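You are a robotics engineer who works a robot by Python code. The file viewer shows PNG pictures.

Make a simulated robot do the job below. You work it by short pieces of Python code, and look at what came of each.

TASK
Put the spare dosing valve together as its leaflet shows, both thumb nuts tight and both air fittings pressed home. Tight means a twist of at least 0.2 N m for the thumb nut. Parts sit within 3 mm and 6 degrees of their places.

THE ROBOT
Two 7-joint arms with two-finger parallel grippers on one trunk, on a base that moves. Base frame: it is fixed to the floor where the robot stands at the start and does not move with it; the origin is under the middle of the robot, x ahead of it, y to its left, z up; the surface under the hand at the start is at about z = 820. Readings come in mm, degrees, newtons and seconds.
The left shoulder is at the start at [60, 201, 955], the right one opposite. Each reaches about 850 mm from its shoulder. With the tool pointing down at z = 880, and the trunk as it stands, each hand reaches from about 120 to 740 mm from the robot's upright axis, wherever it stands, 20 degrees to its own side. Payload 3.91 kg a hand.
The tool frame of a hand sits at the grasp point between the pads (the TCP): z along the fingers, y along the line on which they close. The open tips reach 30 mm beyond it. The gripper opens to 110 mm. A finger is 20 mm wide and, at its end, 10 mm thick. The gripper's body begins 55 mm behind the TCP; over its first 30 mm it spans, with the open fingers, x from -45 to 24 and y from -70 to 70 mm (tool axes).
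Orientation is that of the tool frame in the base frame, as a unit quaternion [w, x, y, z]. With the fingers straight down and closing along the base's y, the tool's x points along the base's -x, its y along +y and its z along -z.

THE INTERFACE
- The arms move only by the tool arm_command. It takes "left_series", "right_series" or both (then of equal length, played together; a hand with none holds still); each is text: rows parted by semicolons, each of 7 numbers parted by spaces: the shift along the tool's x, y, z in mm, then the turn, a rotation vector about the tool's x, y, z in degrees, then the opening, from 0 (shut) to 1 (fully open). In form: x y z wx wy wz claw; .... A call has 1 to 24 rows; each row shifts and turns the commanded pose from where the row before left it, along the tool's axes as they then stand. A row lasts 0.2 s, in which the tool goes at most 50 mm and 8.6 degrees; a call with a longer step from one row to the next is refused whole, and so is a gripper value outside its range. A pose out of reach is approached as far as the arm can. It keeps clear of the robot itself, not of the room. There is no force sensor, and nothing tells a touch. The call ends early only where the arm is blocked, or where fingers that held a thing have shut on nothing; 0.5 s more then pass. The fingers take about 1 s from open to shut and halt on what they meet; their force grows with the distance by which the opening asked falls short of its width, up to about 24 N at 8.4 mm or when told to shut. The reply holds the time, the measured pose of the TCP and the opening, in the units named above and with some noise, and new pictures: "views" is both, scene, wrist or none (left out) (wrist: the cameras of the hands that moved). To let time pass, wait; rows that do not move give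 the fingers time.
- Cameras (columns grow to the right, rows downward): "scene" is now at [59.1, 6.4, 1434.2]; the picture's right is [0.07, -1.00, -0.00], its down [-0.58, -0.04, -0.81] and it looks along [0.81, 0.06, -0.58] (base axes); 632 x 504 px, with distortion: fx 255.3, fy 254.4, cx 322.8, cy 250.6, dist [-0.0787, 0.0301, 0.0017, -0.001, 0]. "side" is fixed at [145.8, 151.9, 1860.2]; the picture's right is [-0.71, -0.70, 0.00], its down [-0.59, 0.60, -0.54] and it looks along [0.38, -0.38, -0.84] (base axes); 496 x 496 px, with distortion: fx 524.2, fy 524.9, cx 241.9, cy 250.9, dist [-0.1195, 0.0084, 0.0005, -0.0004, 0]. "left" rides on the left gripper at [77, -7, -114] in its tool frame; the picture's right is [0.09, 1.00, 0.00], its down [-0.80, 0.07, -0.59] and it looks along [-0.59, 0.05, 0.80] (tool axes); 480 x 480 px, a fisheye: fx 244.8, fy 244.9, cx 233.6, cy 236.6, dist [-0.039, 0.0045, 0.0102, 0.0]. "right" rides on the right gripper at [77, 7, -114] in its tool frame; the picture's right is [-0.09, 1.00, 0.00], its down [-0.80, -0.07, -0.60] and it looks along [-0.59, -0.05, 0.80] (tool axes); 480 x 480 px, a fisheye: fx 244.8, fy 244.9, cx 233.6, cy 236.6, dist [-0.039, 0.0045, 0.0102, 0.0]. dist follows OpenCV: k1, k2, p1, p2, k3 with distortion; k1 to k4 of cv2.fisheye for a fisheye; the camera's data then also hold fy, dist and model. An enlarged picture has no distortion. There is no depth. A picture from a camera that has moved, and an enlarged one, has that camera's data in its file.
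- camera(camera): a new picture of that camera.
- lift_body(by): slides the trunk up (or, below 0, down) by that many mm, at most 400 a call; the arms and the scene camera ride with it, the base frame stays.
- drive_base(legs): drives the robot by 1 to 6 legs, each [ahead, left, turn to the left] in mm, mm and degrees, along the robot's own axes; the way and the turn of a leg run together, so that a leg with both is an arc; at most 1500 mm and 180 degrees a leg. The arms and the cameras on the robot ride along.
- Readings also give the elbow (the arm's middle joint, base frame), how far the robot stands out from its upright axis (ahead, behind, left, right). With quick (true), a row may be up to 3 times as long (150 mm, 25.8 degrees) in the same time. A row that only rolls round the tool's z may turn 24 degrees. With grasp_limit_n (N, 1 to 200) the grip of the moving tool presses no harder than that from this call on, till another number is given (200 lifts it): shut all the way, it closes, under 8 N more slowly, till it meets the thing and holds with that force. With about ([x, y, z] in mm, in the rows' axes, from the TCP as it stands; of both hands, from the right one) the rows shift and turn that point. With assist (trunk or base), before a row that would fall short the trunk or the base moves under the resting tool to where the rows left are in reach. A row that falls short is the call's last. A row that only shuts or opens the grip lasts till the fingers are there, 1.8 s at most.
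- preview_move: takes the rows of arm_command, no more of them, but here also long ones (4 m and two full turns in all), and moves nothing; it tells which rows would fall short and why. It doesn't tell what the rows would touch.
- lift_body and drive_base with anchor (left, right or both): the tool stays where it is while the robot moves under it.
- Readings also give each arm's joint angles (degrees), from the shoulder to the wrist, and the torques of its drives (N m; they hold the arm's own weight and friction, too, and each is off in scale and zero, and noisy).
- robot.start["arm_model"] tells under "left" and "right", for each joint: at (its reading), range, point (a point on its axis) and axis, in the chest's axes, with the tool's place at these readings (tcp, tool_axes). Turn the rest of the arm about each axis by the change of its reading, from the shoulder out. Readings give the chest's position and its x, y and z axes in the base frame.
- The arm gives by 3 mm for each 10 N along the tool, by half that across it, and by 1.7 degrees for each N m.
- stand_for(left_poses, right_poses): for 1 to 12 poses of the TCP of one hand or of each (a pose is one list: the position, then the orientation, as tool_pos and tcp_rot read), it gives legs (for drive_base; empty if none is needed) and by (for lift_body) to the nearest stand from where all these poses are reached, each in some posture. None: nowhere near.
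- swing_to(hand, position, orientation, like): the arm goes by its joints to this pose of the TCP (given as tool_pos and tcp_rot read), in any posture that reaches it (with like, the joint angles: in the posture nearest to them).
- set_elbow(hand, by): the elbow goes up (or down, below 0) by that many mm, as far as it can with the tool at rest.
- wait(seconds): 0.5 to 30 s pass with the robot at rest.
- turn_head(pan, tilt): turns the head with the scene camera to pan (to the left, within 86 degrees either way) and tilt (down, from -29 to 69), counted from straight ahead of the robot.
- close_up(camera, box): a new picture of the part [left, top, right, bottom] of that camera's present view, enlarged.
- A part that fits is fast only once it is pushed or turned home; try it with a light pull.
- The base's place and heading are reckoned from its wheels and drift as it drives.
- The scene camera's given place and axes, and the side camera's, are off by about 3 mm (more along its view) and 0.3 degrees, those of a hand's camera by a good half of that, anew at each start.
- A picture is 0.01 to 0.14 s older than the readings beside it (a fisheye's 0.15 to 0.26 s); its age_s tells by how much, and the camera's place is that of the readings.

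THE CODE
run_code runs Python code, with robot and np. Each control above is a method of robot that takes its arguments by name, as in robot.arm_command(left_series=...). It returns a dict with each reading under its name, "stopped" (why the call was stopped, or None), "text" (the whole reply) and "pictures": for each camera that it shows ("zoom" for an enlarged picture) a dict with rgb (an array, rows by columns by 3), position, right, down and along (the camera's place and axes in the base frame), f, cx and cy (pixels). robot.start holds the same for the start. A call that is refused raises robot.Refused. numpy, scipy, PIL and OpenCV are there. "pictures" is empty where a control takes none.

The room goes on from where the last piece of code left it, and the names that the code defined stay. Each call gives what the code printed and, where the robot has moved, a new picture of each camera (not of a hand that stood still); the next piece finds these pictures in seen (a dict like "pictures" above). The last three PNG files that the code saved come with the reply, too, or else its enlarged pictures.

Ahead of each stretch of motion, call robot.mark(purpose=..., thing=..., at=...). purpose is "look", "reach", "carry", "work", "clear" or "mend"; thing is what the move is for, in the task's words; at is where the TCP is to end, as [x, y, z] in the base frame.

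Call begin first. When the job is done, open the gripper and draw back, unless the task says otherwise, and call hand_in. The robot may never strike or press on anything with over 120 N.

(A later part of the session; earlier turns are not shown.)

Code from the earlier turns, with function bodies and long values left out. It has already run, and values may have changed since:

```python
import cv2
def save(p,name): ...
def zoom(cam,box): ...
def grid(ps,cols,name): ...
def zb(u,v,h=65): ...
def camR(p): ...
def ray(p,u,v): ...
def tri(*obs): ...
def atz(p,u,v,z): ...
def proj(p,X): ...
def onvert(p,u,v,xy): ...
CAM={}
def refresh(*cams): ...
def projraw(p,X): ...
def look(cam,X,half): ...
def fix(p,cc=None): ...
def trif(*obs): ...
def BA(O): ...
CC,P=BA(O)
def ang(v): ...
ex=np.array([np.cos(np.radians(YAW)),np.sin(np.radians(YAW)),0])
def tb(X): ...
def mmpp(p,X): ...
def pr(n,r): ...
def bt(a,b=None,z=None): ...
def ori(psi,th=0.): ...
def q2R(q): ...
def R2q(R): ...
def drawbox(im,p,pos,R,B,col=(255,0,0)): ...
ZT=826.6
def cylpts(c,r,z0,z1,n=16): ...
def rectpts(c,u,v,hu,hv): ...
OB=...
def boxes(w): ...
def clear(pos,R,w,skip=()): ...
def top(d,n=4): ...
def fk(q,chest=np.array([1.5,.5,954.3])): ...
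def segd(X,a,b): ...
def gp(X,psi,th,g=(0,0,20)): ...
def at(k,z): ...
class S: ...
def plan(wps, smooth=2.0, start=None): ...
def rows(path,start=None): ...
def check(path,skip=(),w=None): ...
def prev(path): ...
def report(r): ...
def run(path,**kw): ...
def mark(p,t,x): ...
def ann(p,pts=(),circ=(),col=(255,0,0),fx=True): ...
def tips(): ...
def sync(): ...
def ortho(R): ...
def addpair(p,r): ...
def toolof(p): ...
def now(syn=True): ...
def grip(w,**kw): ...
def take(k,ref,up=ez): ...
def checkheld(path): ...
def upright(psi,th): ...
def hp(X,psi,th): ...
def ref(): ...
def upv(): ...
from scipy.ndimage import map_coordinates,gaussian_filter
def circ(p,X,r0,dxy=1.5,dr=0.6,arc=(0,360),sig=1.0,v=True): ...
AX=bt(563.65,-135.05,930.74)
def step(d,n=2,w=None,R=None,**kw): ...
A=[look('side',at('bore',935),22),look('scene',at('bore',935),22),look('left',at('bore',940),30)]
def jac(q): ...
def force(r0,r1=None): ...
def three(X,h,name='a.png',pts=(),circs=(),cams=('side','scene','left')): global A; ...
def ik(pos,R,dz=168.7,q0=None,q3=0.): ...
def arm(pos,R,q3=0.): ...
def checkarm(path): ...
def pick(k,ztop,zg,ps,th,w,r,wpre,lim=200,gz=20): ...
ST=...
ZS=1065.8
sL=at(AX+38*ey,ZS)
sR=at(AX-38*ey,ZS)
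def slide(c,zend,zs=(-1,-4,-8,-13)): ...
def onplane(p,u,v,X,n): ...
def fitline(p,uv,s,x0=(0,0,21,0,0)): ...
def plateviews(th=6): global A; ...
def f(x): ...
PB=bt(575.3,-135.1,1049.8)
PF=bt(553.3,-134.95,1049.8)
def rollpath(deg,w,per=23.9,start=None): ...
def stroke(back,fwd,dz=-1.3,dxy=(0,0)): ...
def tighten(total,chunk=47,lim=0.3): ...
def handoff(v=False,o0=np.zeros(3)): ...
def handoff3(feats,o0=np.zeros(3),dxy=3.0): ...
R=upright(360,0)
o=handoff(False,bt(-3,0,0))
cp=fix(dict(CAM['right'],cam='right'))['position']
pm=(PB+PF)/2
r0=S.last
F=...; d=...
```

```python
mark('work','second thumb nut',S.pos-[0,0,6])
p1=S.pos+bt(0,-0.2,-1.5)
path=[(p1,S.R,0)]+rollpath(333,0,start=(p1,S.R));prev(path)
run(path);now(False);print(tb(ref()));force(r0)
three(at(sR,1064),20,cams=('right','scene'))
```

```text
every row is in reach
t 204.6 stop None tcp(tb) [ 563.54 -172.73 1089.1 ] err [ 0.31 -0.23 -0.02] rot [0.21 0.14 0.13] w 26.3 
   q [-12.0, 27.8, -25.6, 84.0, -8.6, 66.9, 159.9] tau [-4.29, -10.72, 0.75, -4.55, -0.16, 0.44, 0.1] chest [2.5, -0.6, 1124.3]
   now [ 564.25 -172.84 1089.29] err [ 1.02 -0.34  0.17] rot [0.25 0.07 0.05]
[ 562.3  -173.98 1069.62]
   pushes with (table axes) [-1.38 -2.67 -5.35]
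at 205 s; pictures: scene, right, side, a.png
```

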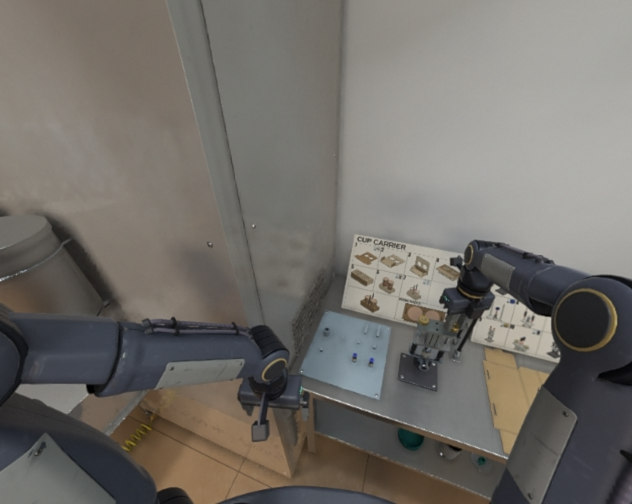

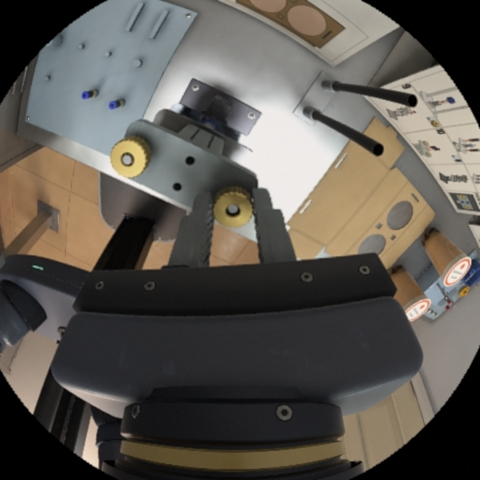

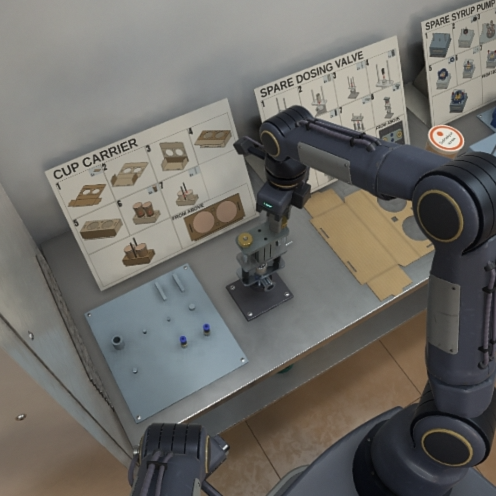

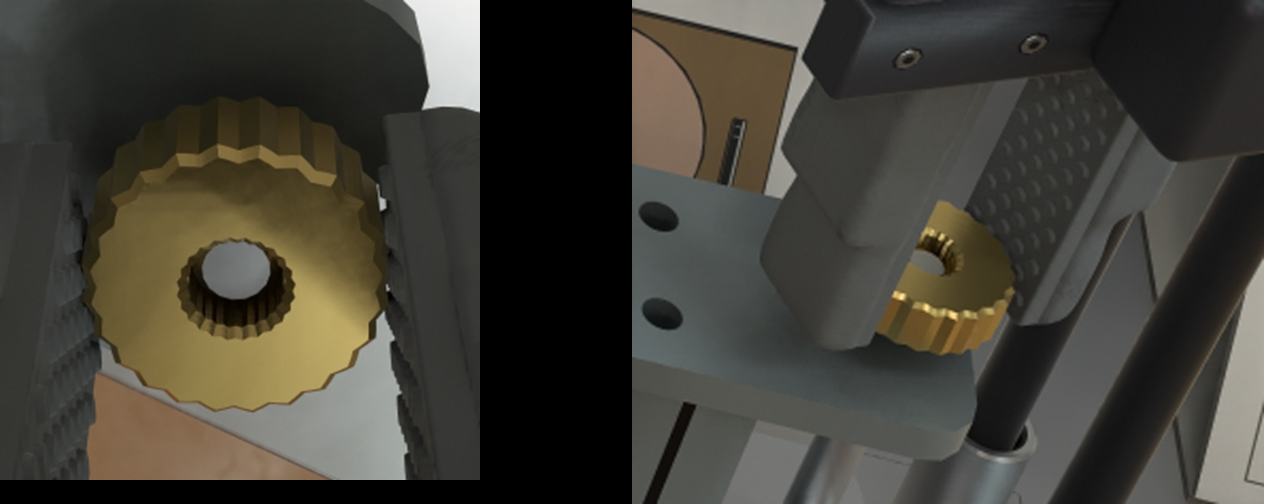

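```python
stroke(333,333,-0.6);stroke(333,333,-1.15);stroke(333,333,-1.15)
three(at(sR,1064),20,cams=('right','scene'))
```

```text
t 209.3 stop None tcp(tb) [ 562.09 -173.52 1087.6 ] err [-1.14 -1.02 -0.92] rot [-0.04  0.28  0.36] w 26.3 
   q [29.6, 29.6, 35.4, 84.0, -37.9, 75.8, -152.4] tau [-4.8, -14.55, 3.93, -4.85, 0.01, -0.04, 0.05] chest [1.7, -1.6, 1124.4]
t 212.8 stop None tcp(tb) [ 562.17 -174.22 1087.3 ] err [-1.06 -1.72 -1.22] rot [-0.05  0.16 -0.1 ] w 26.3 
   q [-11.7, 27.7, -24.9, 84.4, -9.2, 66.7, 160.7] tau [-5.86, -12.65, 2.16, -7.28, 0.22, -0.18, -0.01] chest [1.8, -1.6, 1124.8]
   now [ 561.67 -173.72 1087.23] err [-1.56 -1.22 -1.29] rot [-0.03  0.15 -0.1 ]
[ 559.69 -174.95 1067.56]
   pushes with (table axes) [ 1.45 -0.23  0.68]
t 217.5 stop None tcp(tb) [ 562.85 -172.49 1087.2 ] err [-0.38  0.01 -0.17] rot [0.09 0.19 0.25] w 25.9 
   q [30.2, 30.1, 36.4, 83.9, -38.8, 75.9, -151.8] tau [-5.14, -14.7, 4.19, -4.63, 0.15, -0.11, 0.05] chest [1.7, -1.7, 1124.2]
t 220.8 stop None tcp(tb) [ 563.92 -172.21 1086.5 ] err [ 0.69  0.29 -0.87] rot [ 0.29 -0.08 -0.33] w 25.9 
   q [-11.5, 27.6, -24.9, 84.6, -9.0, 66.2, 160.8] tau [-5.84, -12.92, 1.26, -5.92, 0.15, 0.37, 0.05] chest [2.3, 0.6, 1124.0]
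   now [ 562.04 -173.23 1085.4 ] err [-1.19 -0.73 -1.97] rot [ 0.28 -0.15 -0.43]
[ 560.16 -174.33 1065.72]
   pushes with (table axes) [-1.35 -1.43 -0.04]
t 225.2 stop None tcp(tb) [ 563.44 -172.34 1086.6 ] err [0.2  0.16 0.38] rot [-0.19 -0.31  0.13] w 25.6 
   q [30.5, 30.0, 36.6, 84.6, -39.1, 75.1, -151.5] tau [-4.91, -14.21, 4.19, -4.97, 0.13, -0.14, 0.01] chest [1.2, -0.7, 1124.3]
t 228.4 stop None tcp(tb) [ 562.79 -173.44 1085.  ] err [-0.44 -0.94 -1.22] rot [-0.01  0.06  0.35] w 25.6 
   q [-11.9, 28.0, -25.4, 84.4, -8.9, 66.5, 159.9] tau [-6.01, -12.21, 2.04, -7.09, 0.41, 0.05, 0.23] chest [2.8, -0.6, 1124.6]
   now [ 563.41 -172.81 1085.15] err [ 0.17 -0.31 -1.08] rot [-0.05  0.24  0.38]
[ 561.41 -174.06 1065.48]
   pushes with (table axes) [0.39 0.15 0.57]
at 228 s; pictures: scene, right, side, a.png
```

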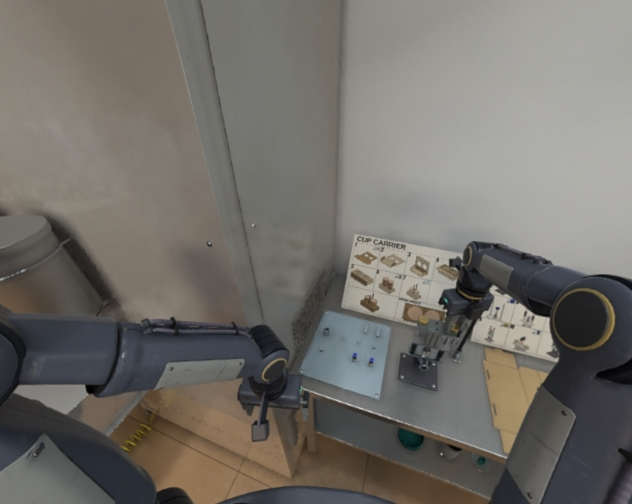

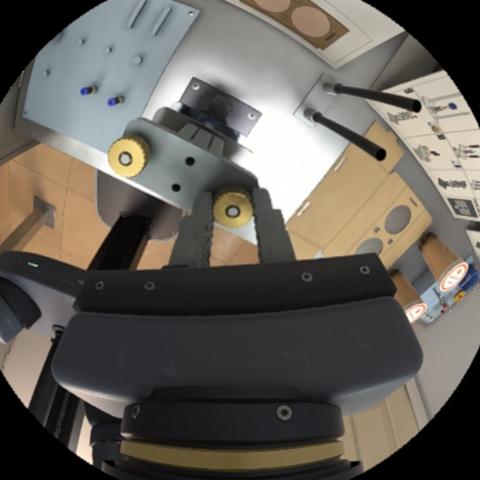

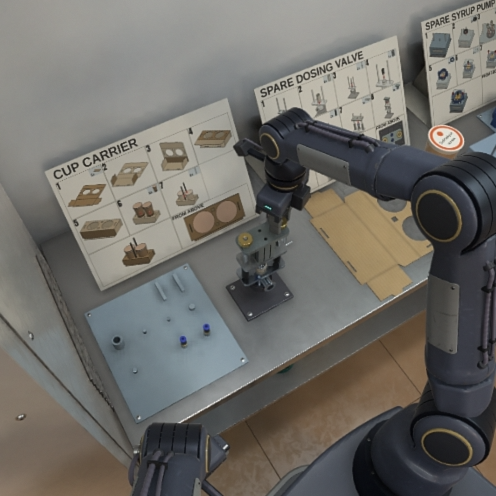

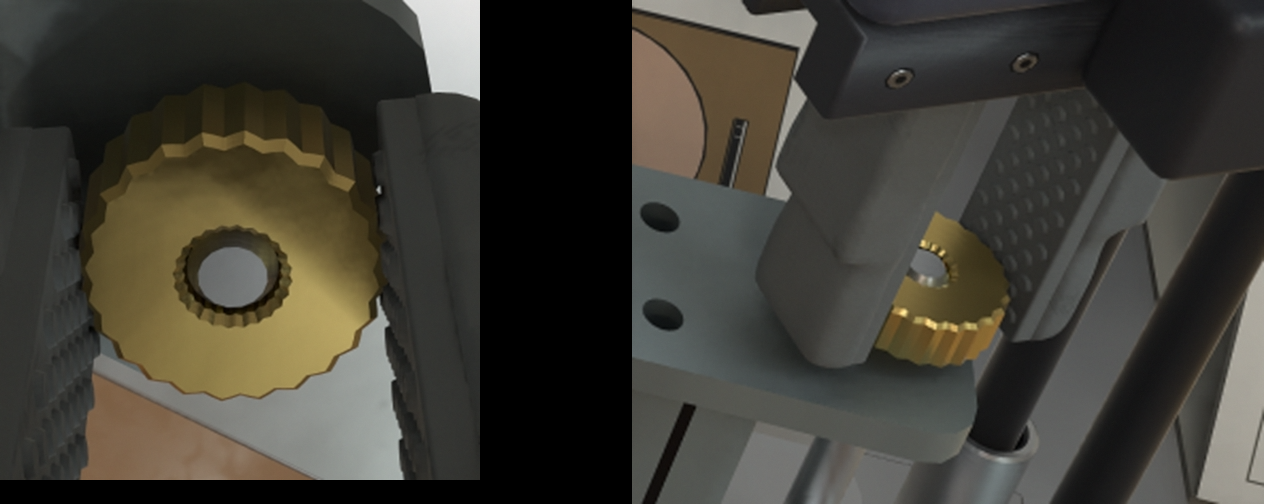

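```python
def phase(X):
    refresh('right');tp,tR=toolof(CAM['right']);X0=at(tp+tR@np.array([-1.5,0.2,20]),ZS);h=look('right',X0,16)
    c_,_=circ(h,X0,2.95,dxy=2.4,dr=0,v=False);q=fix(h);t=np.linspace(0,2*np.pi,720,endpoint=False)
    im=h['rgb'].astype(float);m=(im[...,0]-im[...,2])/(im.sum(2)+20);acc=0
    back=np.arctan2(-tR[1,0],-tR[0,0]);wgt=np.clip(np.cos(t-back)-0.4,0,1)
    for r_ in np.linspace(12.4,13.4,8):
        uv=proj(q,c_-[0,0,0.8]+r_*np.c_[np.cos(t),np.sin(t),0*t]);v=map_coordinates(m,[uv[:,1],uv[:,0]],order=1);v=v-np.average(v,weights=wgt);acc+=(v*wgt*np.exp(1j*24*t)).sum()
    return np.degrees(np.angle(acc))/24,abs(acc),tR.T@(c_-tp)
stroke(270,0,-0.4,(0.2,0.0));print(phase(sR))
ph=[phase(sR)[0]]
for i in range(6):
    run(rollpath(21.5,0));p_=phase(sR);print('   phase',p_);ph.append(p_[0])
    if i>=2 and all(abs((ph[-k]-ph[-k-1]+7.5)%15-7.5)<1 for k in(1,2,3)):break
now(False)
```

```text
t 232.8 stop None tcp(tb) [ 563.3 -173.  1086.1] err [-0.13 -0.5   0.28] rot [-0.01  0.06  0.25] w 25.6 
   q [23.6, 28.0, 25.9, 84.4, -33.5, 73.0, -92.2] tau [-4.42, -14.01, 3.16, -4.59, -0.02, 0.22, 0.09] chest [2.8, -0.5, 1124.8]
   now [ 563.21 -172.53 1087.41] err [-0.22 -0.03  1.59] rot [0.06 0.11 0.2 ]
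[ 561.97 -170.57 1067.74]
   pushes with (table axes) [-1.35 -0.45 -1.87]
(np.float64(3.7536314322676625), np.float64(18.009670182479642), array([-2.68,  0.13, 21.62]))
t 233.4 stop None tcp(tb) [ 563.39 -172.97 1086.1 ] err [-0.04 -0.47  0.28] rot [-0.01  0.06  0.4 ] w 25.6 
   q [20.8, 27.5, 21.8, 84.4, -31.6, 72.1, -72.2] tau [-4.87, -12.82, 3.1, -4.65, 0.36, 0.1, 0.21] chest [2.5, -0.6, 1124.9]
   phase (np.float64(-2.8654349390839475), np.float64(20.496734752431742), array([-1.98,  0.15, 20.41]))
t 234.1 stop None tcp(tb) [ 563.37 -172.87 1086.  ] err [-0.06 -0.37  0.18] rot [-0.09  0.14  0.24] w 25.6 
   q [17.9, 27.0, 17.6, 84.3, -29.7, 71.4, -51.9] tau [-5.11, -12.46, 3.0, -4.35, 0.28, -0.13, 0.21] chest [2.4, -0.6, 1124.8]
   phase (np.float64(5.204012680051155), np.float64(20.80640635523798), array([-1.89,  0.15, 20.18]))
t 234.7 stop None tcp(tb) [ 563.46 -172.85 1085.9 ] err [ 0.03 -0.35  0.08] rot [-0.16  0.09  0.06] w 25.6 
   q [15.0, 26.7, 13.4, 84.3, -27.9, 70.8, -31.7] tau [-4.91, -12.57, 2.69, -4.22, 0.4, -0.07, 0.27] chest [2.4, -0.5, 1124.8]
   phase (np.float64(-1.2406745230241183), np.float64(20.868977153465938), array([-1.92,  0.14, 20.21]))
t 235.4 stop None tcp(tb) [ 562.74 -172.83 1084.5 ] err [-0.69 -0.33 -1.32] rot [-0.31  0.18  0.4 ] w 25.7 
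   q [12.1, 26.5, 9.3, 84.2, -26.0, 70.2, -11.6] tau [-5.39, -12.85, 2.93, -5.46, 0.44, 0.17, 0.27] chest [2.7, -0.7, 1124.8]
   phase (np.float64(-4.154250265898709), np.float64(18.25906260807937), array([-1.89,  0.03, 20.69]))
t 236.0 stop None tcp(tb) [ 562.88 -173.   1084.5 ] err [-0.55 -0.5  -1.32] rot [-0.09 -0.08  0.3 ] w 25.6 
   q [9.2, 26.2, 5.2, 84.5, -24.1, 69.2, 8.6] tau [-5.44, -13.22, 2.94, -5.31, 0.44, 0.24, 0.25] chest [2.7, -0.7, 1124.8]
   phase (np.float64(-6.432578189222094), np.float64(17.662799326445114), array([-1.66,  0.08, 20.45]))
t 236.6 stop None tcp(tb) [ 562.62 -173.17 1084.5 ] err [-0.81 -0.67 -1.32] rot [-0.23 -0.06  0.26] w 25.8 
   q [6.2, 26.2, 0.9, 84.3, -22.3, 68.9, 28.9] tau [-5.4, -12.63, 2.72, -6.06, 0.49, -0.05, 0.27] chest [2.5, -0.7, 1124.8]
   phase (np.float64(-7.3963093409015235), np.float64(17.900855737204914), array([-1.67,  0.11, 20.07]))
   now [ 562.92 -172.94 1085.87] err [-0.51 -0.44  0.04] rot [-0.38  0.04  0.18]
at 237 s; pictures: scene, right, side, 926_zoom.png, 929_zoom.png, 932_zoom.png
```

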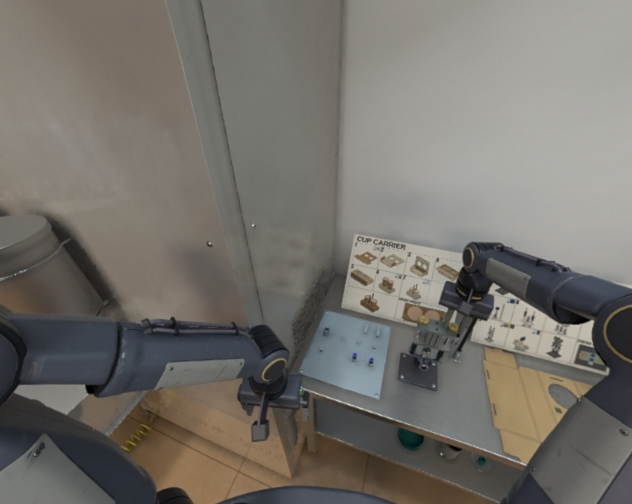

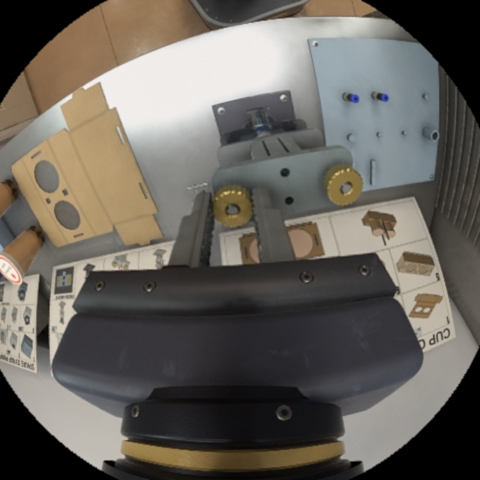

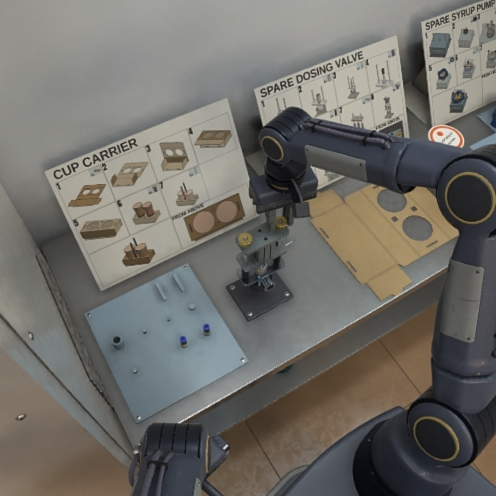

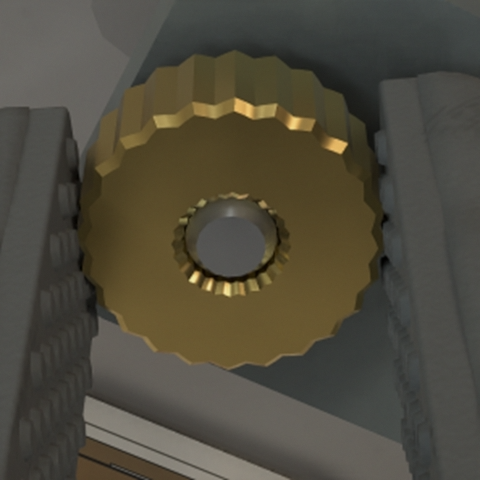

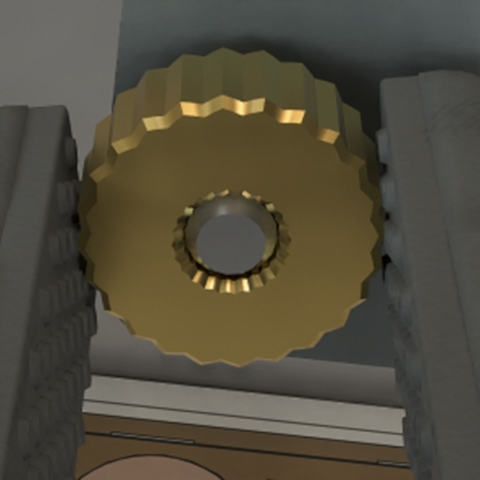

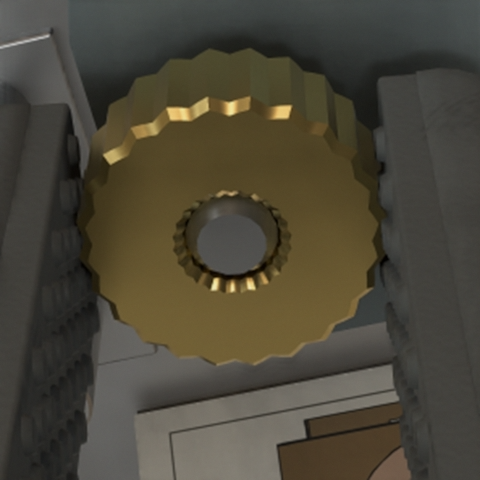

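```python
for i in range(6):
    run(rollpath(7,0,per=3.6));p_=phase(sR);ph.append(p_[0]);print('   dphase %.2f'%((ph[-1]-ph[-2]+11)%15-11),p_[2])
    if i>=2 and all(abs((ph[-k]-ph[-k-1]+7.5)%15-7.5)<0.7 for k in(1,2,3)):break
now(False)
three(at(AX,1060),60,cams=('right',))
```

```text
t 237.3 stop None tcp(tb) [ 562.52 -173.2  1084.5 ] err [-0.91 -0.7  -1.32] rot [0.   0.29 0.03] w 26.0 
   q [7.1, 26.4, 2.0, 84.2, -22.4, 69.3, 36.1] tau [-4.98, -12.67, 2.87, -5.85, 0.17, -0.03, 0.25] chest [2.4, -0.3, 1124.3]
   dphase 0.78 [-1.86  0.16 19.84]
t 238.0 stop None tcp(tb) [ 562.64 -173.27 1084.5 ] err [-0.79 -0.77 -1.32] rot [-0.12  0.07  0.36] w 26.2 
   q [6.1, 26.3, 0.6, 84.3, -21.9, 68.9, 42.5] tau [-5.7, -12.71, 2.98, -6.3, 0.41, -0.55, 0.18] chest [2.3, -0.1, 1124.3]
   dphase -1.26 [-2.99  0.09 21.34]
t 238.8 stop None tcp(tb) [ 562.4  -173.13 1084.5 ] err [-1.03 -0.63 -1.32] rot [-0.08  0.3   0.47] w 25.9 
   q [5.1, 26.4, -0.7, 84.2, -21.3, 68.9, 49.0] tau [-5.69, -12.93, 2.97, -6.09, 0.42, -0.21, 0.13] chest [2.4, -0.1, 1124.3]
   dphase 1.05 [-2.02  0.11 20.41]
t 239.6 stop None tcp(tb) [ 562.67 -173.37 1084.6 ] err [-0.76 -0.87 -1.22] rot [-0.23  0.11  0.49] w 25.8 
   q [4.1, 26.3, -2.1, 84.3, -20.7, 68.6, 55.4] tau [-5.71, -12.63, 2.7, -6.01, 0.62, -0.15, 0.34] chest [2.4, -0.2, 1124.3]
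   dphase 0.82 [-1.51  0.09 19.97]
t 240.4 stop None tcp(tb) [ 562.45 -173.32 1084.7 ] err [-0.98 -0.82 -1.12] rot [-0.26  0.01  0.57] w 25.8 
   q [3.1, 26.3, -3.5, 84.4, -20.1, 68.2, 61.9] tau [-5.91, -12.78, 2.79, -6.4, 0.44, -0.41, 0.27] chest [2.1, -0.2, 1124.3]
   dphase -0.33 [-1.69  0.1  19.96]
t 241.2 stop None tcp(tb) [ 563.67 -174.04 1085.7 ] err [ 0.24 -1.53 -0.12] rot [-0.14  0.35  0.1 ] w 25.8 
   q [2.3, 26.5, -4.9, 84.0, -19.1, 68.5, 68.6] tau [-5.24, -13.01, 2.31, -5.38, 0.18, -0.36, 0.16] chest [2.4, 0.0, 1124.3]
   dphase -2.18 [-0.88  0.16 19.41]
   now [ 562.89 -174.78 1085.21] err [-0.54 -2.28 -0.61] rot [-0.03  0.37 -0.01]
at 241 s; pictures: scene, right, side, a.png
```

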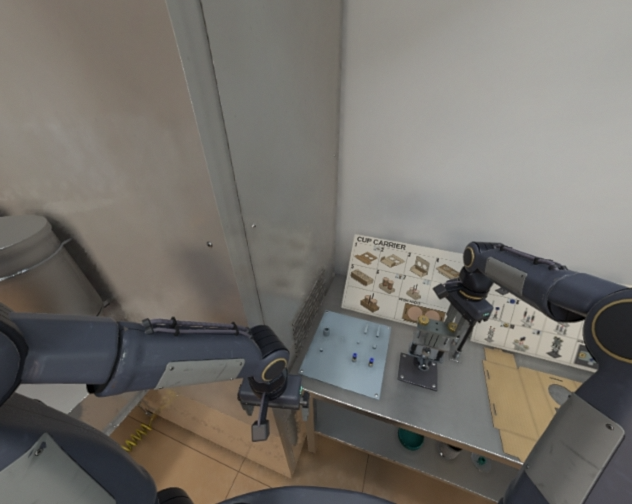

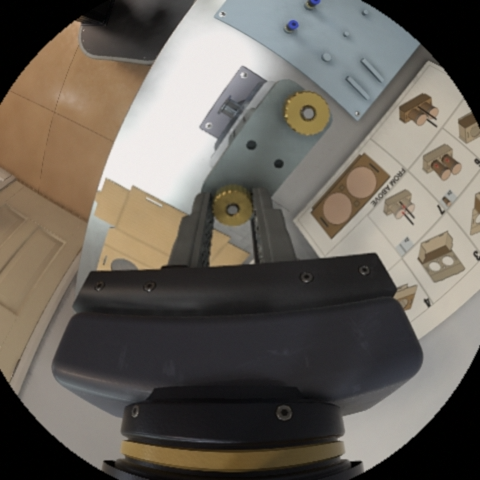

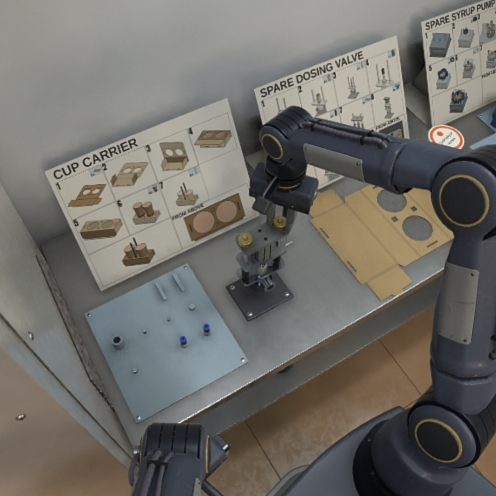

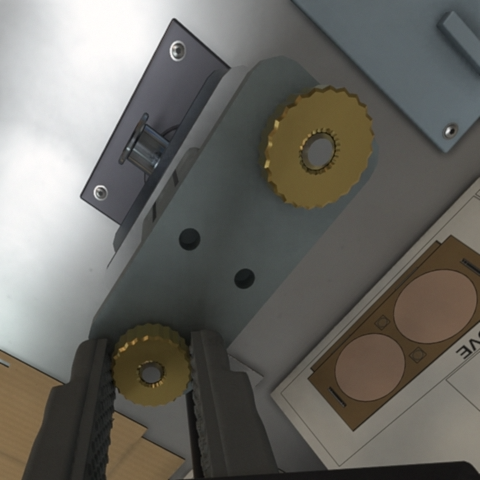

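```python
mark('clear','second thumb nut',S.pos+[0,0,35])
grip(38);now()
OB['nutR']=cylpts(sR,13.5,1050,1066)
gF,RF=gp(at('fitB',861.6),180,0,(-0.9,0.2,13))
path=plan([(S.pos+[0,0,32],S.R,38,18),(bt(550,-45,1118),ori(165),32,34),(gF+bt(0,-4,130),RF,28,34),(gF+[0,0,28],RF,28,22)])
a=check(path[1:]);b=checkarm(path);print(top(clear(gF,RF,28)),arm(gF,RF))
assert a>4 and b>65
mark('reach','first air fitting',gF);run(path);now()
three(P['fitB']-[0,0,10],30,circs=[(P['fitB'],3)],cams=('right','side','scene'))
```

```text
t 242.4 stop None tcp(tb) [ 563.79 -173.69 1085.2 ] err [ 0.36 -1.19 -0.62] rot [0.14 0.13 0.1 ] w 37.9 
   q [2.3, 26.3, -5.0, 84.3, -19.1, 68.0, 68.7] tau [-3.93, -12.8, 2.01, -6.1, 0.05, 0.05, -0.02] chest [2.5, 0.1, 1124.3]
   now [ 562.23 -172.89 1085.42] err [-1.2  -0.39 -0.4 ] rot [0.09 0.15 0.17]
16 rows; clear [('nutR', 4.5), ('cylIn', 11.6), ('fitB', 13.0), ('studR', 14.0), ('nutL', 16.6)]
   arm: forearm-stud 119 ikerr 0.0 q4min 80.0 q6max 74.0 q7 42.0 70.0
[('fitB', 6.9), ('tray', 18.0), ('fitA', 20.4), ('flange', 42.8)] (array([ -8.,  57.,  -0.,  88., -30.,  42.,  46.]), np.float64(0.0), 109)
t 246.2 stop None tcp(tb) [533.22  14.27 902.4 ] err [ 0.12 -0.35 -0.2 ] rot [-0.01  0.11 -0.22] w 28.8 
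   q [-6.5, 53.3, 3.3, 88.6, -32.1, 46.0, 47.5] tau [-6.01, -16.72, 2.58, -3.7, -0.06, -0.09, 0.04] chest [1.3, 0.6, 1124.0]
   now [532.09  15.31 902.2 ] err [-1.02  0.68 -0.4 ] rot [-0.05  0.16 -0.24]
at 246 s; pictures: scene, right, side, a.png
```

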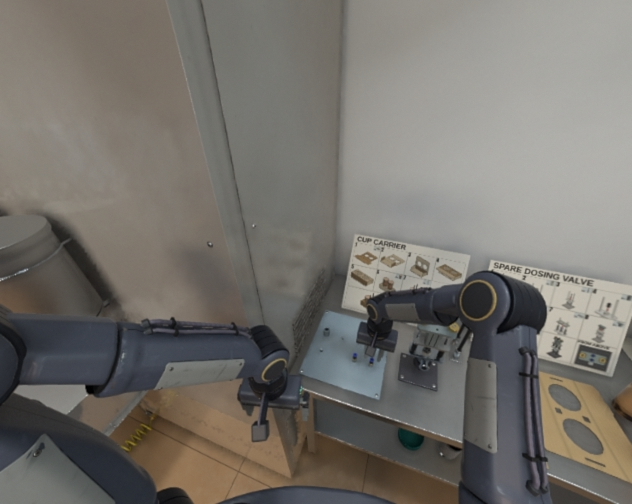

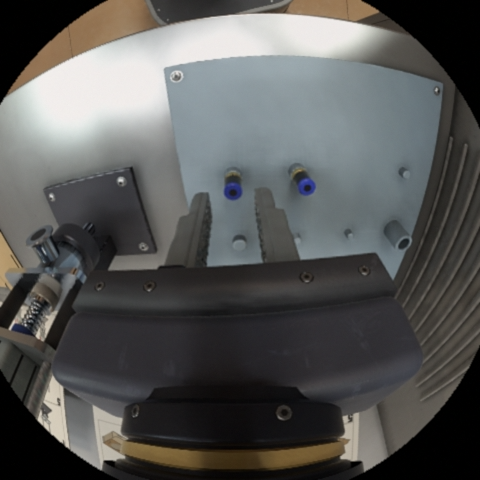

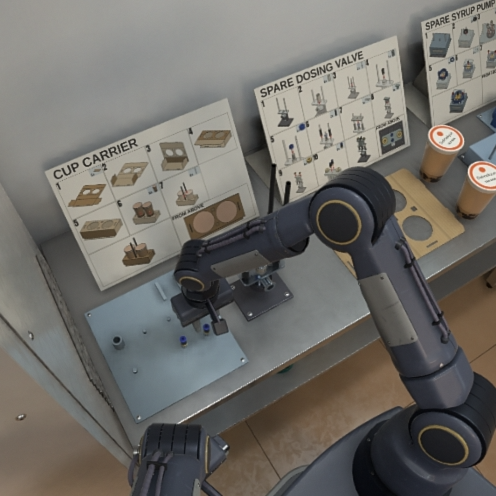

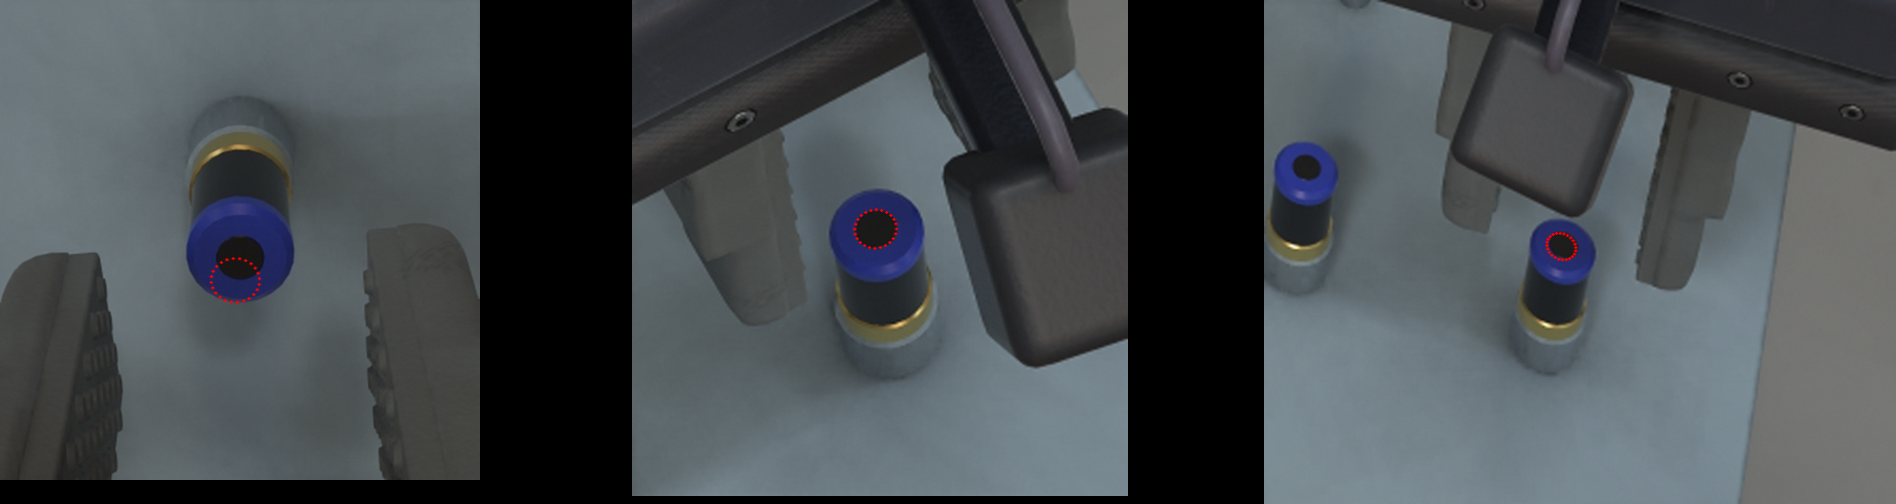

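```python
def pickfit(c):
    gF,RF=gp(c,180,0,(-0.9,0.2,13))
    path=plan([(gF,RF,25,9)],1.5);assert check(path)>3;run(path);now()
    h2=look('right',c,14);c2,_=circ(h2,c,3.0,dxy=2.8,dr=0.1);gy=(S.R.T@(c2-S.pos))[1]-0.2;print('off',gy);assert abs(gy)<2.8
    run([(S.pos+S.R[:,1]*gy,S.R,19),(S.pos+S.R[:,1]*gy,S.R,0)]);now()
    h3=look('right',c,14);c3,r3=circ(h3,c2,3.0,dxy=2.8,dr=0.1)
    three(c-[0,0,10],25,circs=[(c3,r3)],cams=('right','side','scene'));return c3
c=pickfit(atz(fix(A[0]),240,257.5,861.6)+0.6*ex)
```

```text
5 rows; clear [('fitB', 4.9), ('tray', 18.0), ('fitA', 21.0), ('plateIn', 43.3), ('flange', 43.7)]
t 247.7 stop None tcp(tb) [533.01  16.28 872.9 ] err [ 2.34  0.74 -1.7 ] rot [ 0.14 -0.21  0.24] w 26.2 
   q [-6.3, 56.7, 2.1, 88.4, -33.2, 42.3, 48.0] tau [-5.88, -16.63, 2.63, -3.7, -0.04, -0.06, 0.03] chest [1.3, 0.6, 1124.0]
   now [532.89  15.88 874.37] err [ 2.22  0.34 -0.23] rot [ 0.13 -0.14  0.35]
   circ right [534.43  14.83 861.6 ] d [ 2.87 -0.91] r 3.04 score 4.03
off -1.2894934406470375
t 248.5 stop None tcp(tb) [532.59  13.9  875.  ] err [-0.3  -0.69  0.64] rot [ 0.01 -0.08 -0.12] w 12.7 
   q [-6.2, 56.6, 2.0, 88.6, -33.2, 42.2, 47.9] tau [-5.87, -16.19, 2.75, -3.86, 0.0, -0.07, 0.03] chest [1.3, 0.6, 1124.0]
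   now [531.52  13.64 874.14] err [-1.37 -0.94 -0.22] rot [-0.03  0.02 -0.06]
   circ right [533.61  13.89 861.6 ] d [-0.82 -0.94] r 3.04 score 3.46
at 249 s; pictures: scene, right, side, a.png
```

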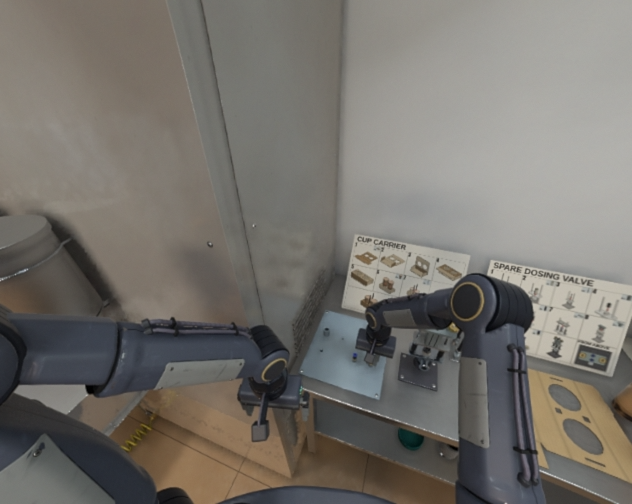

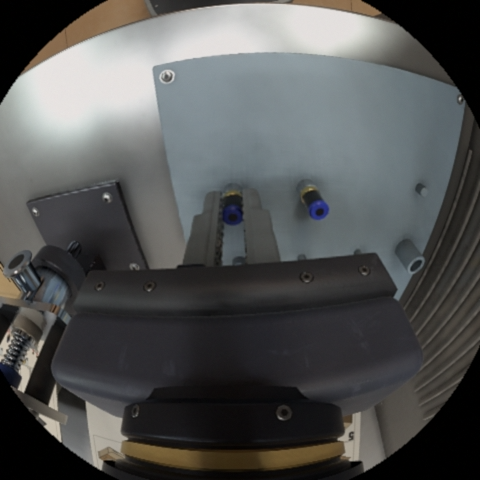

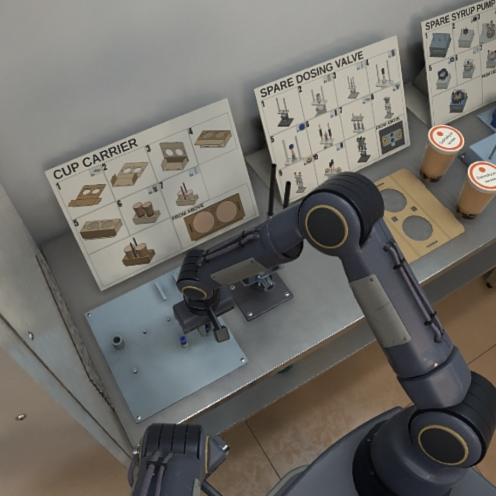

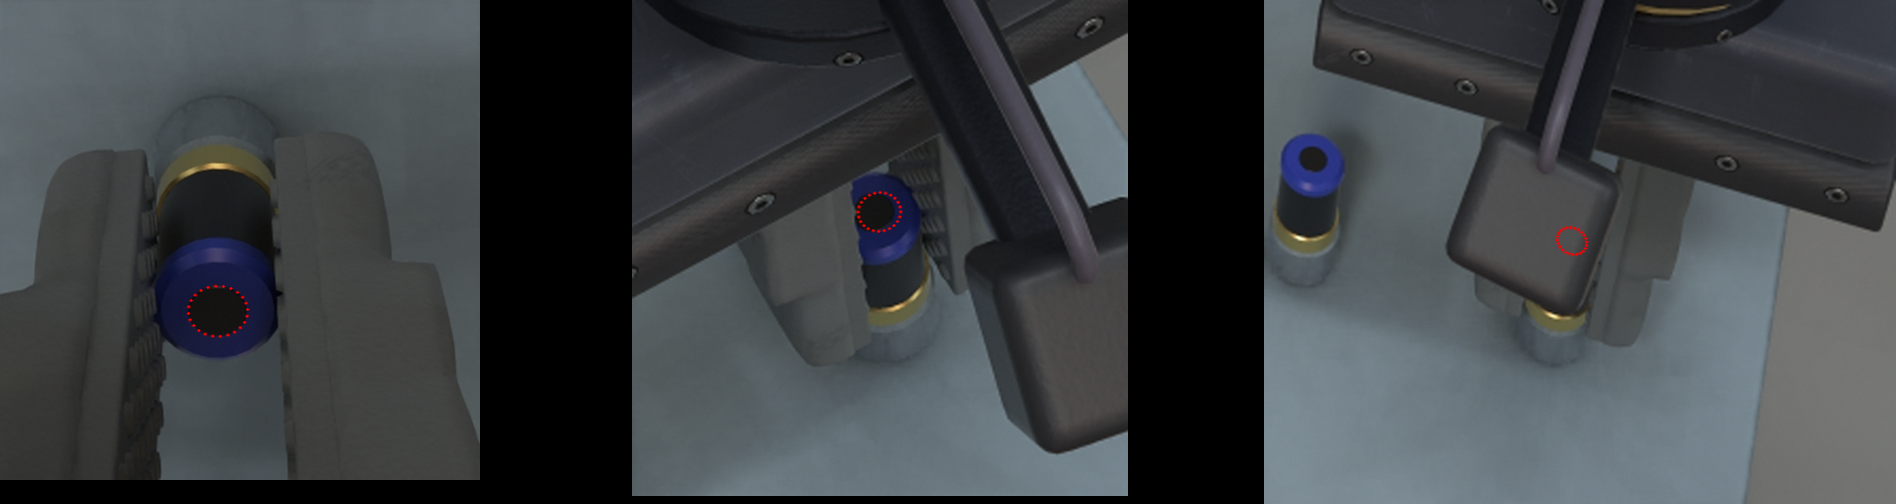

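```python
def carryfit(k,c,port,name):
    take(k,at(c,826.6));S.up[1]=0;OB['cup'+k]=cylpts(P[k],7,ZT,835)
    T=port+bt(-1.2,0,0)
    wps=[(S.pos+[0,0,15],S.R,0,12),(S.pos+[0,0,110],S.R,0,34),(*hp(bt(550,-25,1088),180,0),0,38),(*hp(at(T,1092),180,0),0,30),(*hp(at(T,1068),180,0),0,14),(*hp(at(T,1057),180,0),0,7)]
    path=plan(wps);a=check(path,w=14);checkheld(path[3:]);b=checkarm(path);assert a>3 and b>65
    mark('carry',name,hp(at(port,1042),180,0)[0]);run(path);now();print(tb(ref()),tb(upv())*57.3)
    three(at(port,1062),22,circs=[(port,3.3)],cams=('right','side','scene','left'))
carryfit('fitB',c,PB,'first air fitting')
```

```text
held ref in tool [-2.    0.15 47.54] up [  -0.2     0.18 -100.  ]
18 rows; clear [('cupfitB', 10.1), ('nutR', 11.3), ('nutL', 11.6), ('tray', 18.4), ('studR', 18.9)]
   held clear [('cylIn', 7.4), ('cupfitB', 8.8), ('nutL', 18.2), ('nutR', 20.2)]
   arm: forearm-stud 110 ikerr 0.0 q4min 76.0 q6max 78.0 q7 20.0 46.0
t 252.4 stop None tcp(tb) [ 571.67 -134.13 1105.1 ] err [-0.3   1.12  0.56] rot [-0.28 -0.34 -0.22] w 12.7 
   q [4.0, 28.4, 5.5, 79.9, -24.2, 73.2, 22.9] tau [-4.72, -14.08, 2.49, -5.53, -0.03, -0.11, 0.01] chest [1.0, 0.1, 1123.9]
   now [ 569.94 -134.71 1106.31] err [-2.04  0.54  1.77] rot [-0.28 -0.27 -0.22]
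[ 572.29 -134.81 1058.78] [-0.31  0.28 57.3 ]
at 252 s; pictures: scene, right, side, a.png
```

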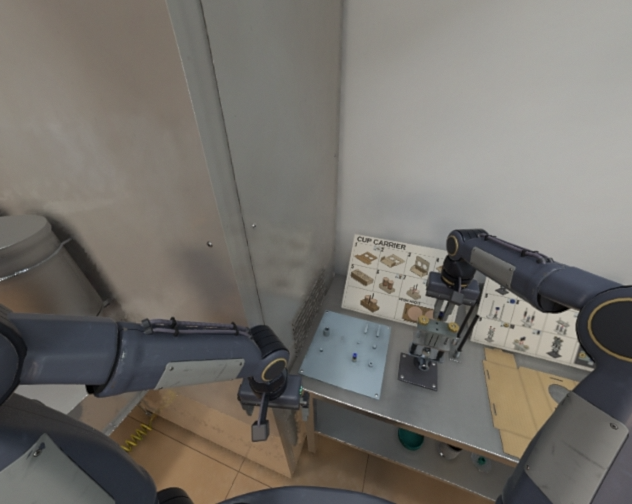

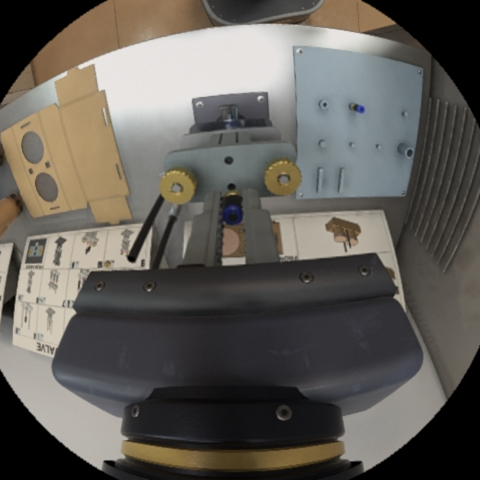

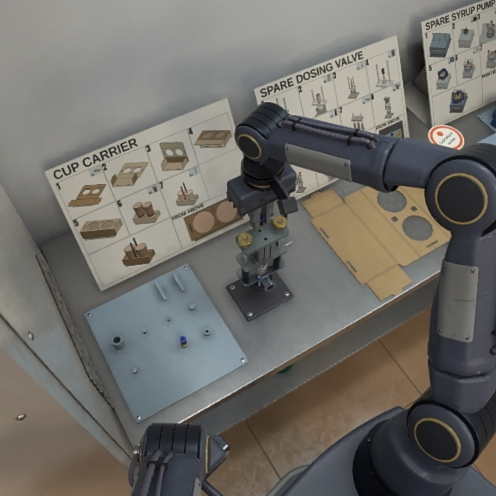

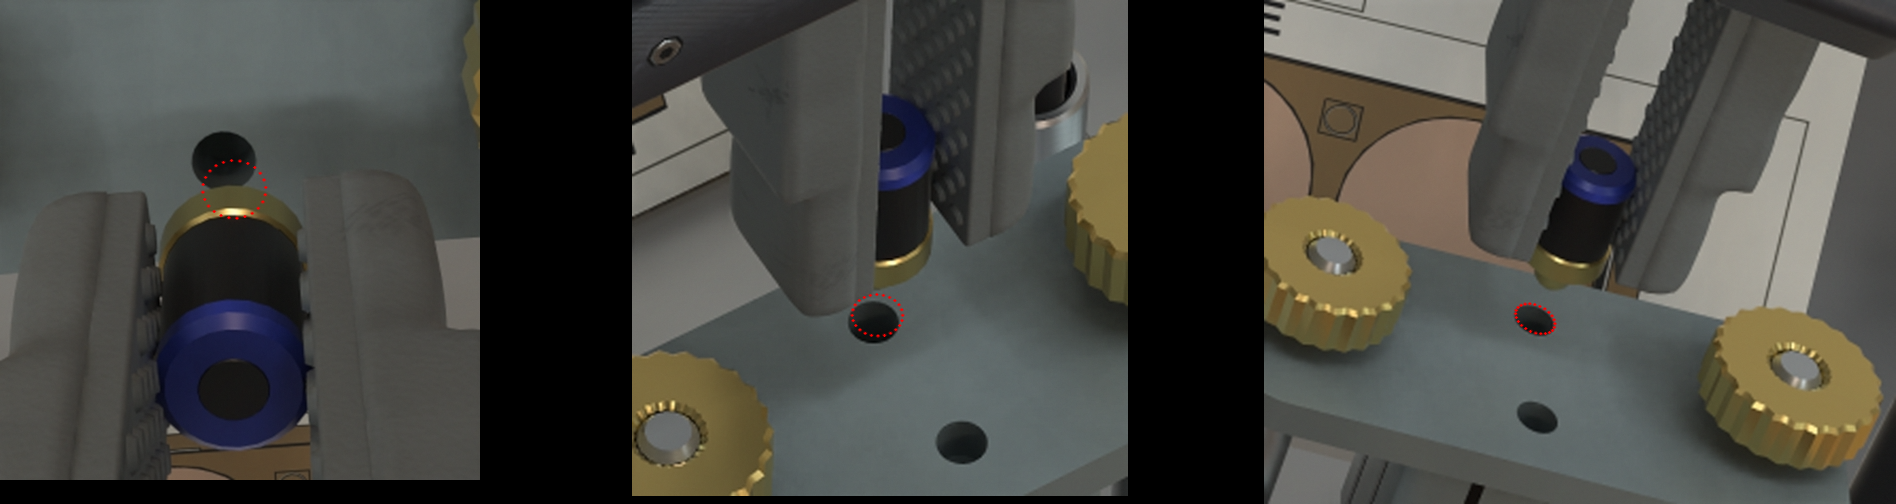

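```python
def leftv(): return dict(zoom('left',[0,258,46,304]),cam='left')
FE=[(PF,3.3),(sL,2.95),(sR,2.95)]
def fitoff(port,FE,o0):
    o=handoff3(FE,o0);d=port+o-ref();print('port-tip',tb(d));return o,d
o,d=fitoff(PB,FE,bt(-3,-1,0))
z=PB[2]+o[2];print('direct',tb(atz(fix(A[0]),224,160,z)-ref()))
h=look('right',ref()+20*upv(),14);t_,_=circ(h,ref()+35*upv(),3.03,dxy=1,dr=.05)
print(projraw(CAM['left'],PB),projraw(CAM['left'],PF))
L=leftv();grid([ann(h,circ=[(ref()+35*upv(),3),(ref()+8.4*upv(),6.7),(ref()+12.4*upv(),6.7)]),ann(L,circ=[(PB,3.3),(PF,3.3)])],2,'a.png')
```

```text
offset3 [-2.74 -1.03  0.81] res [-1.84  8.23  2.41 -4.58 -0.68 -3.31]
port-tip [ 0.27 -1.33 -8.17]
direct [-0.76 -0.97 -8.17]
   circ right [ 572.15 -134.55 1093.78] d [0.05 0.08] r 3.02 score 3.14
[[ -3.67 333.38]] [[ -8.51 327.22]]
at 252 s; pictures: a.png
```

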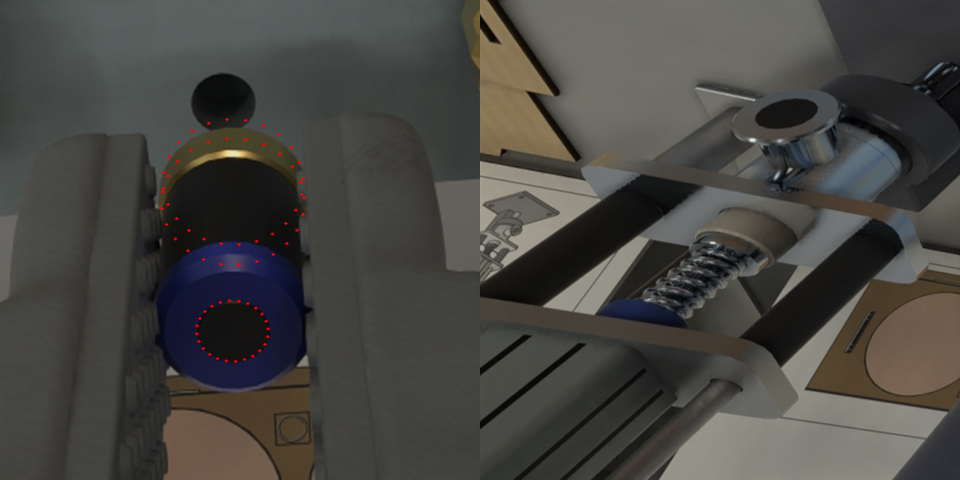

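```python
def leftv(): return dict(zoom('left',[0,334,8,342]),cam='left')
L=leftv();V2=[L,look('scene',at(PB,1066),8),look('side',at(PB,1066),8)];grid([cv2.resize(p['rgb'],None,fx=1.5,fy=1.5,interpolation=cv2.INTER_CUBIC) for p in V2[:2]],2,'a.png')
```

```text
at 252 s; pictures: a.png
```

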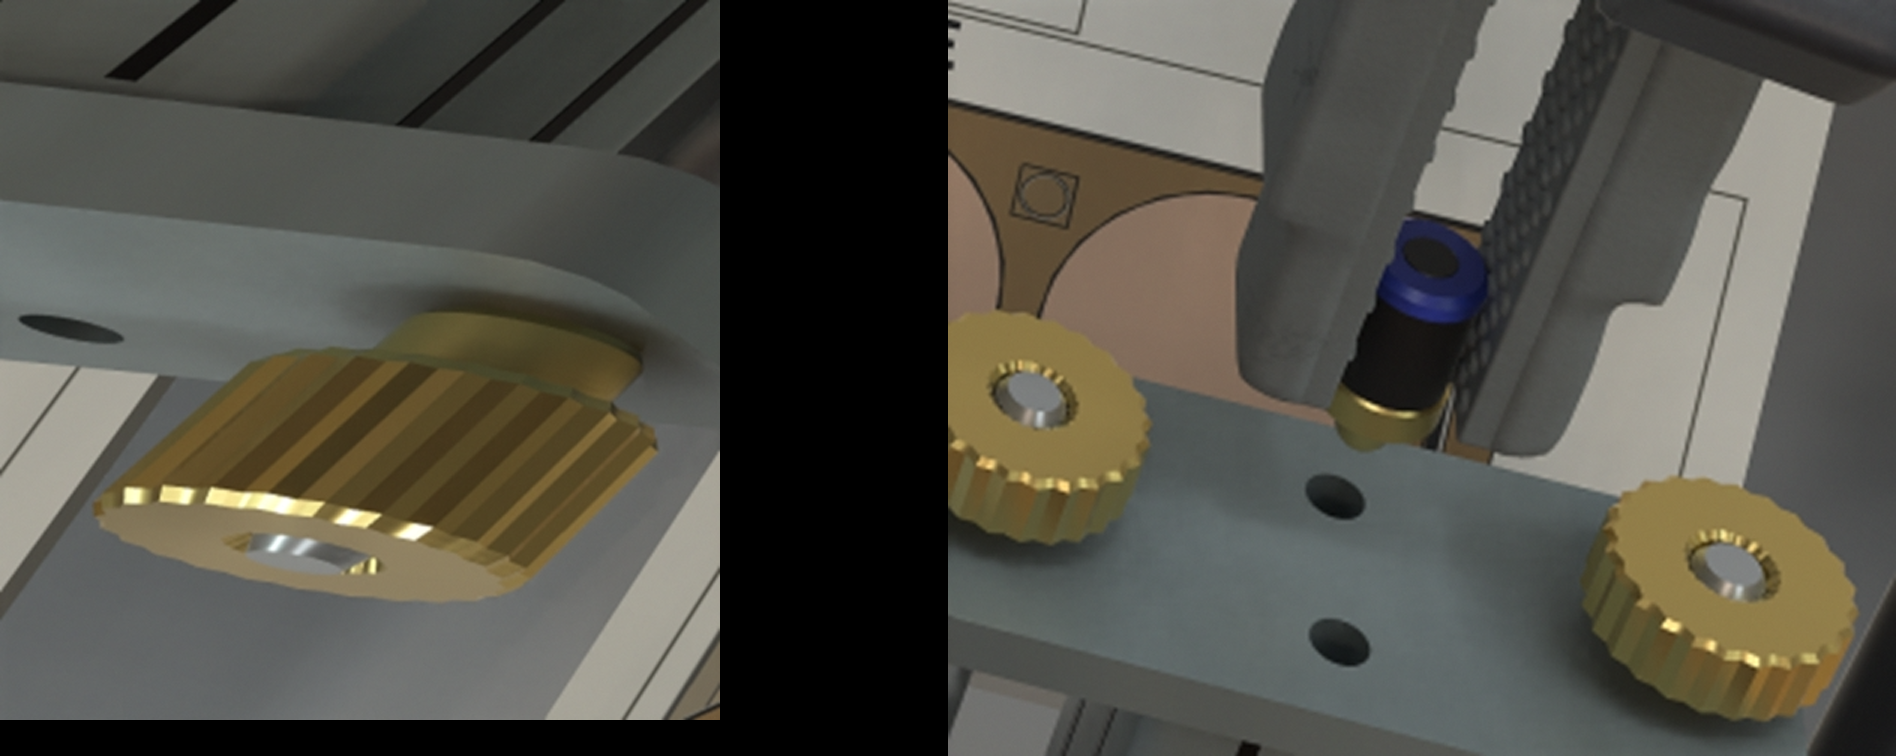

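```python
def leftv(): return dict(zoom('left',[0,318,2,364]),cam='left')
L=leftv();grid([cv2.resize(L['rgb'],None,fx=2,fy=2,interpolation=cv2.INTER_CUBIC)],1,'a.png')
ps=atz(fix(V2[1]),258,331.3,1049.8);print('port scene',tb(ps),'side',tb(atz(fix(A[1]),242,322,1049.8)),tb(atz(fix(A[1]),329.5,442,1049.8)))
print('studs scene',tb(atz(fix(V2[1]),(1036-948)/1.5,392/1.5,ZS)),tb(atz(fix(V2[1]),(1735-948)/1.5,563/1.5,ZS)),'side',tb(atz(fix(A[1]),36,433,ZS)))
for gap in(6,7,8,9,10):
    print(gap,'port-top: scene',tb(ps-atz(fix(V2[1]),322,171.3,1049.8+gap+35))[:2],'hand',tb(atz(fix(A[0]),224,160,ref()[2]-gap)-t_)[:2])
```

```text
port scene [ 574.72 -134.99 1049.8 ] side [ 574.46 -134.18 1049.8 ] [ 552.59 -133.99 1049.8 ]
studs scene [ 564.52  -97.61 1065.8 ] [ 564.84 -173.68 1065.8 ] side [ 563.79  -96.37 1065.8 ]
6 port-top: scene [-1.58  0.16] hand [-1.64 -1.1 ]
7 port-top: scene [-0.57 -0.14] hand [-1.17 -1.15]
8 port-top: scene [ 0.44 -0.44] hand [-0.7  -1.21]
9 port-top: scene [ 1.44 -0.74] hand [-0.23 -1.27]
10 port-top: scene [ 2.45 -1.04] hand [ 0.24 -1.32]
at 252 s; pictures: a.png
```

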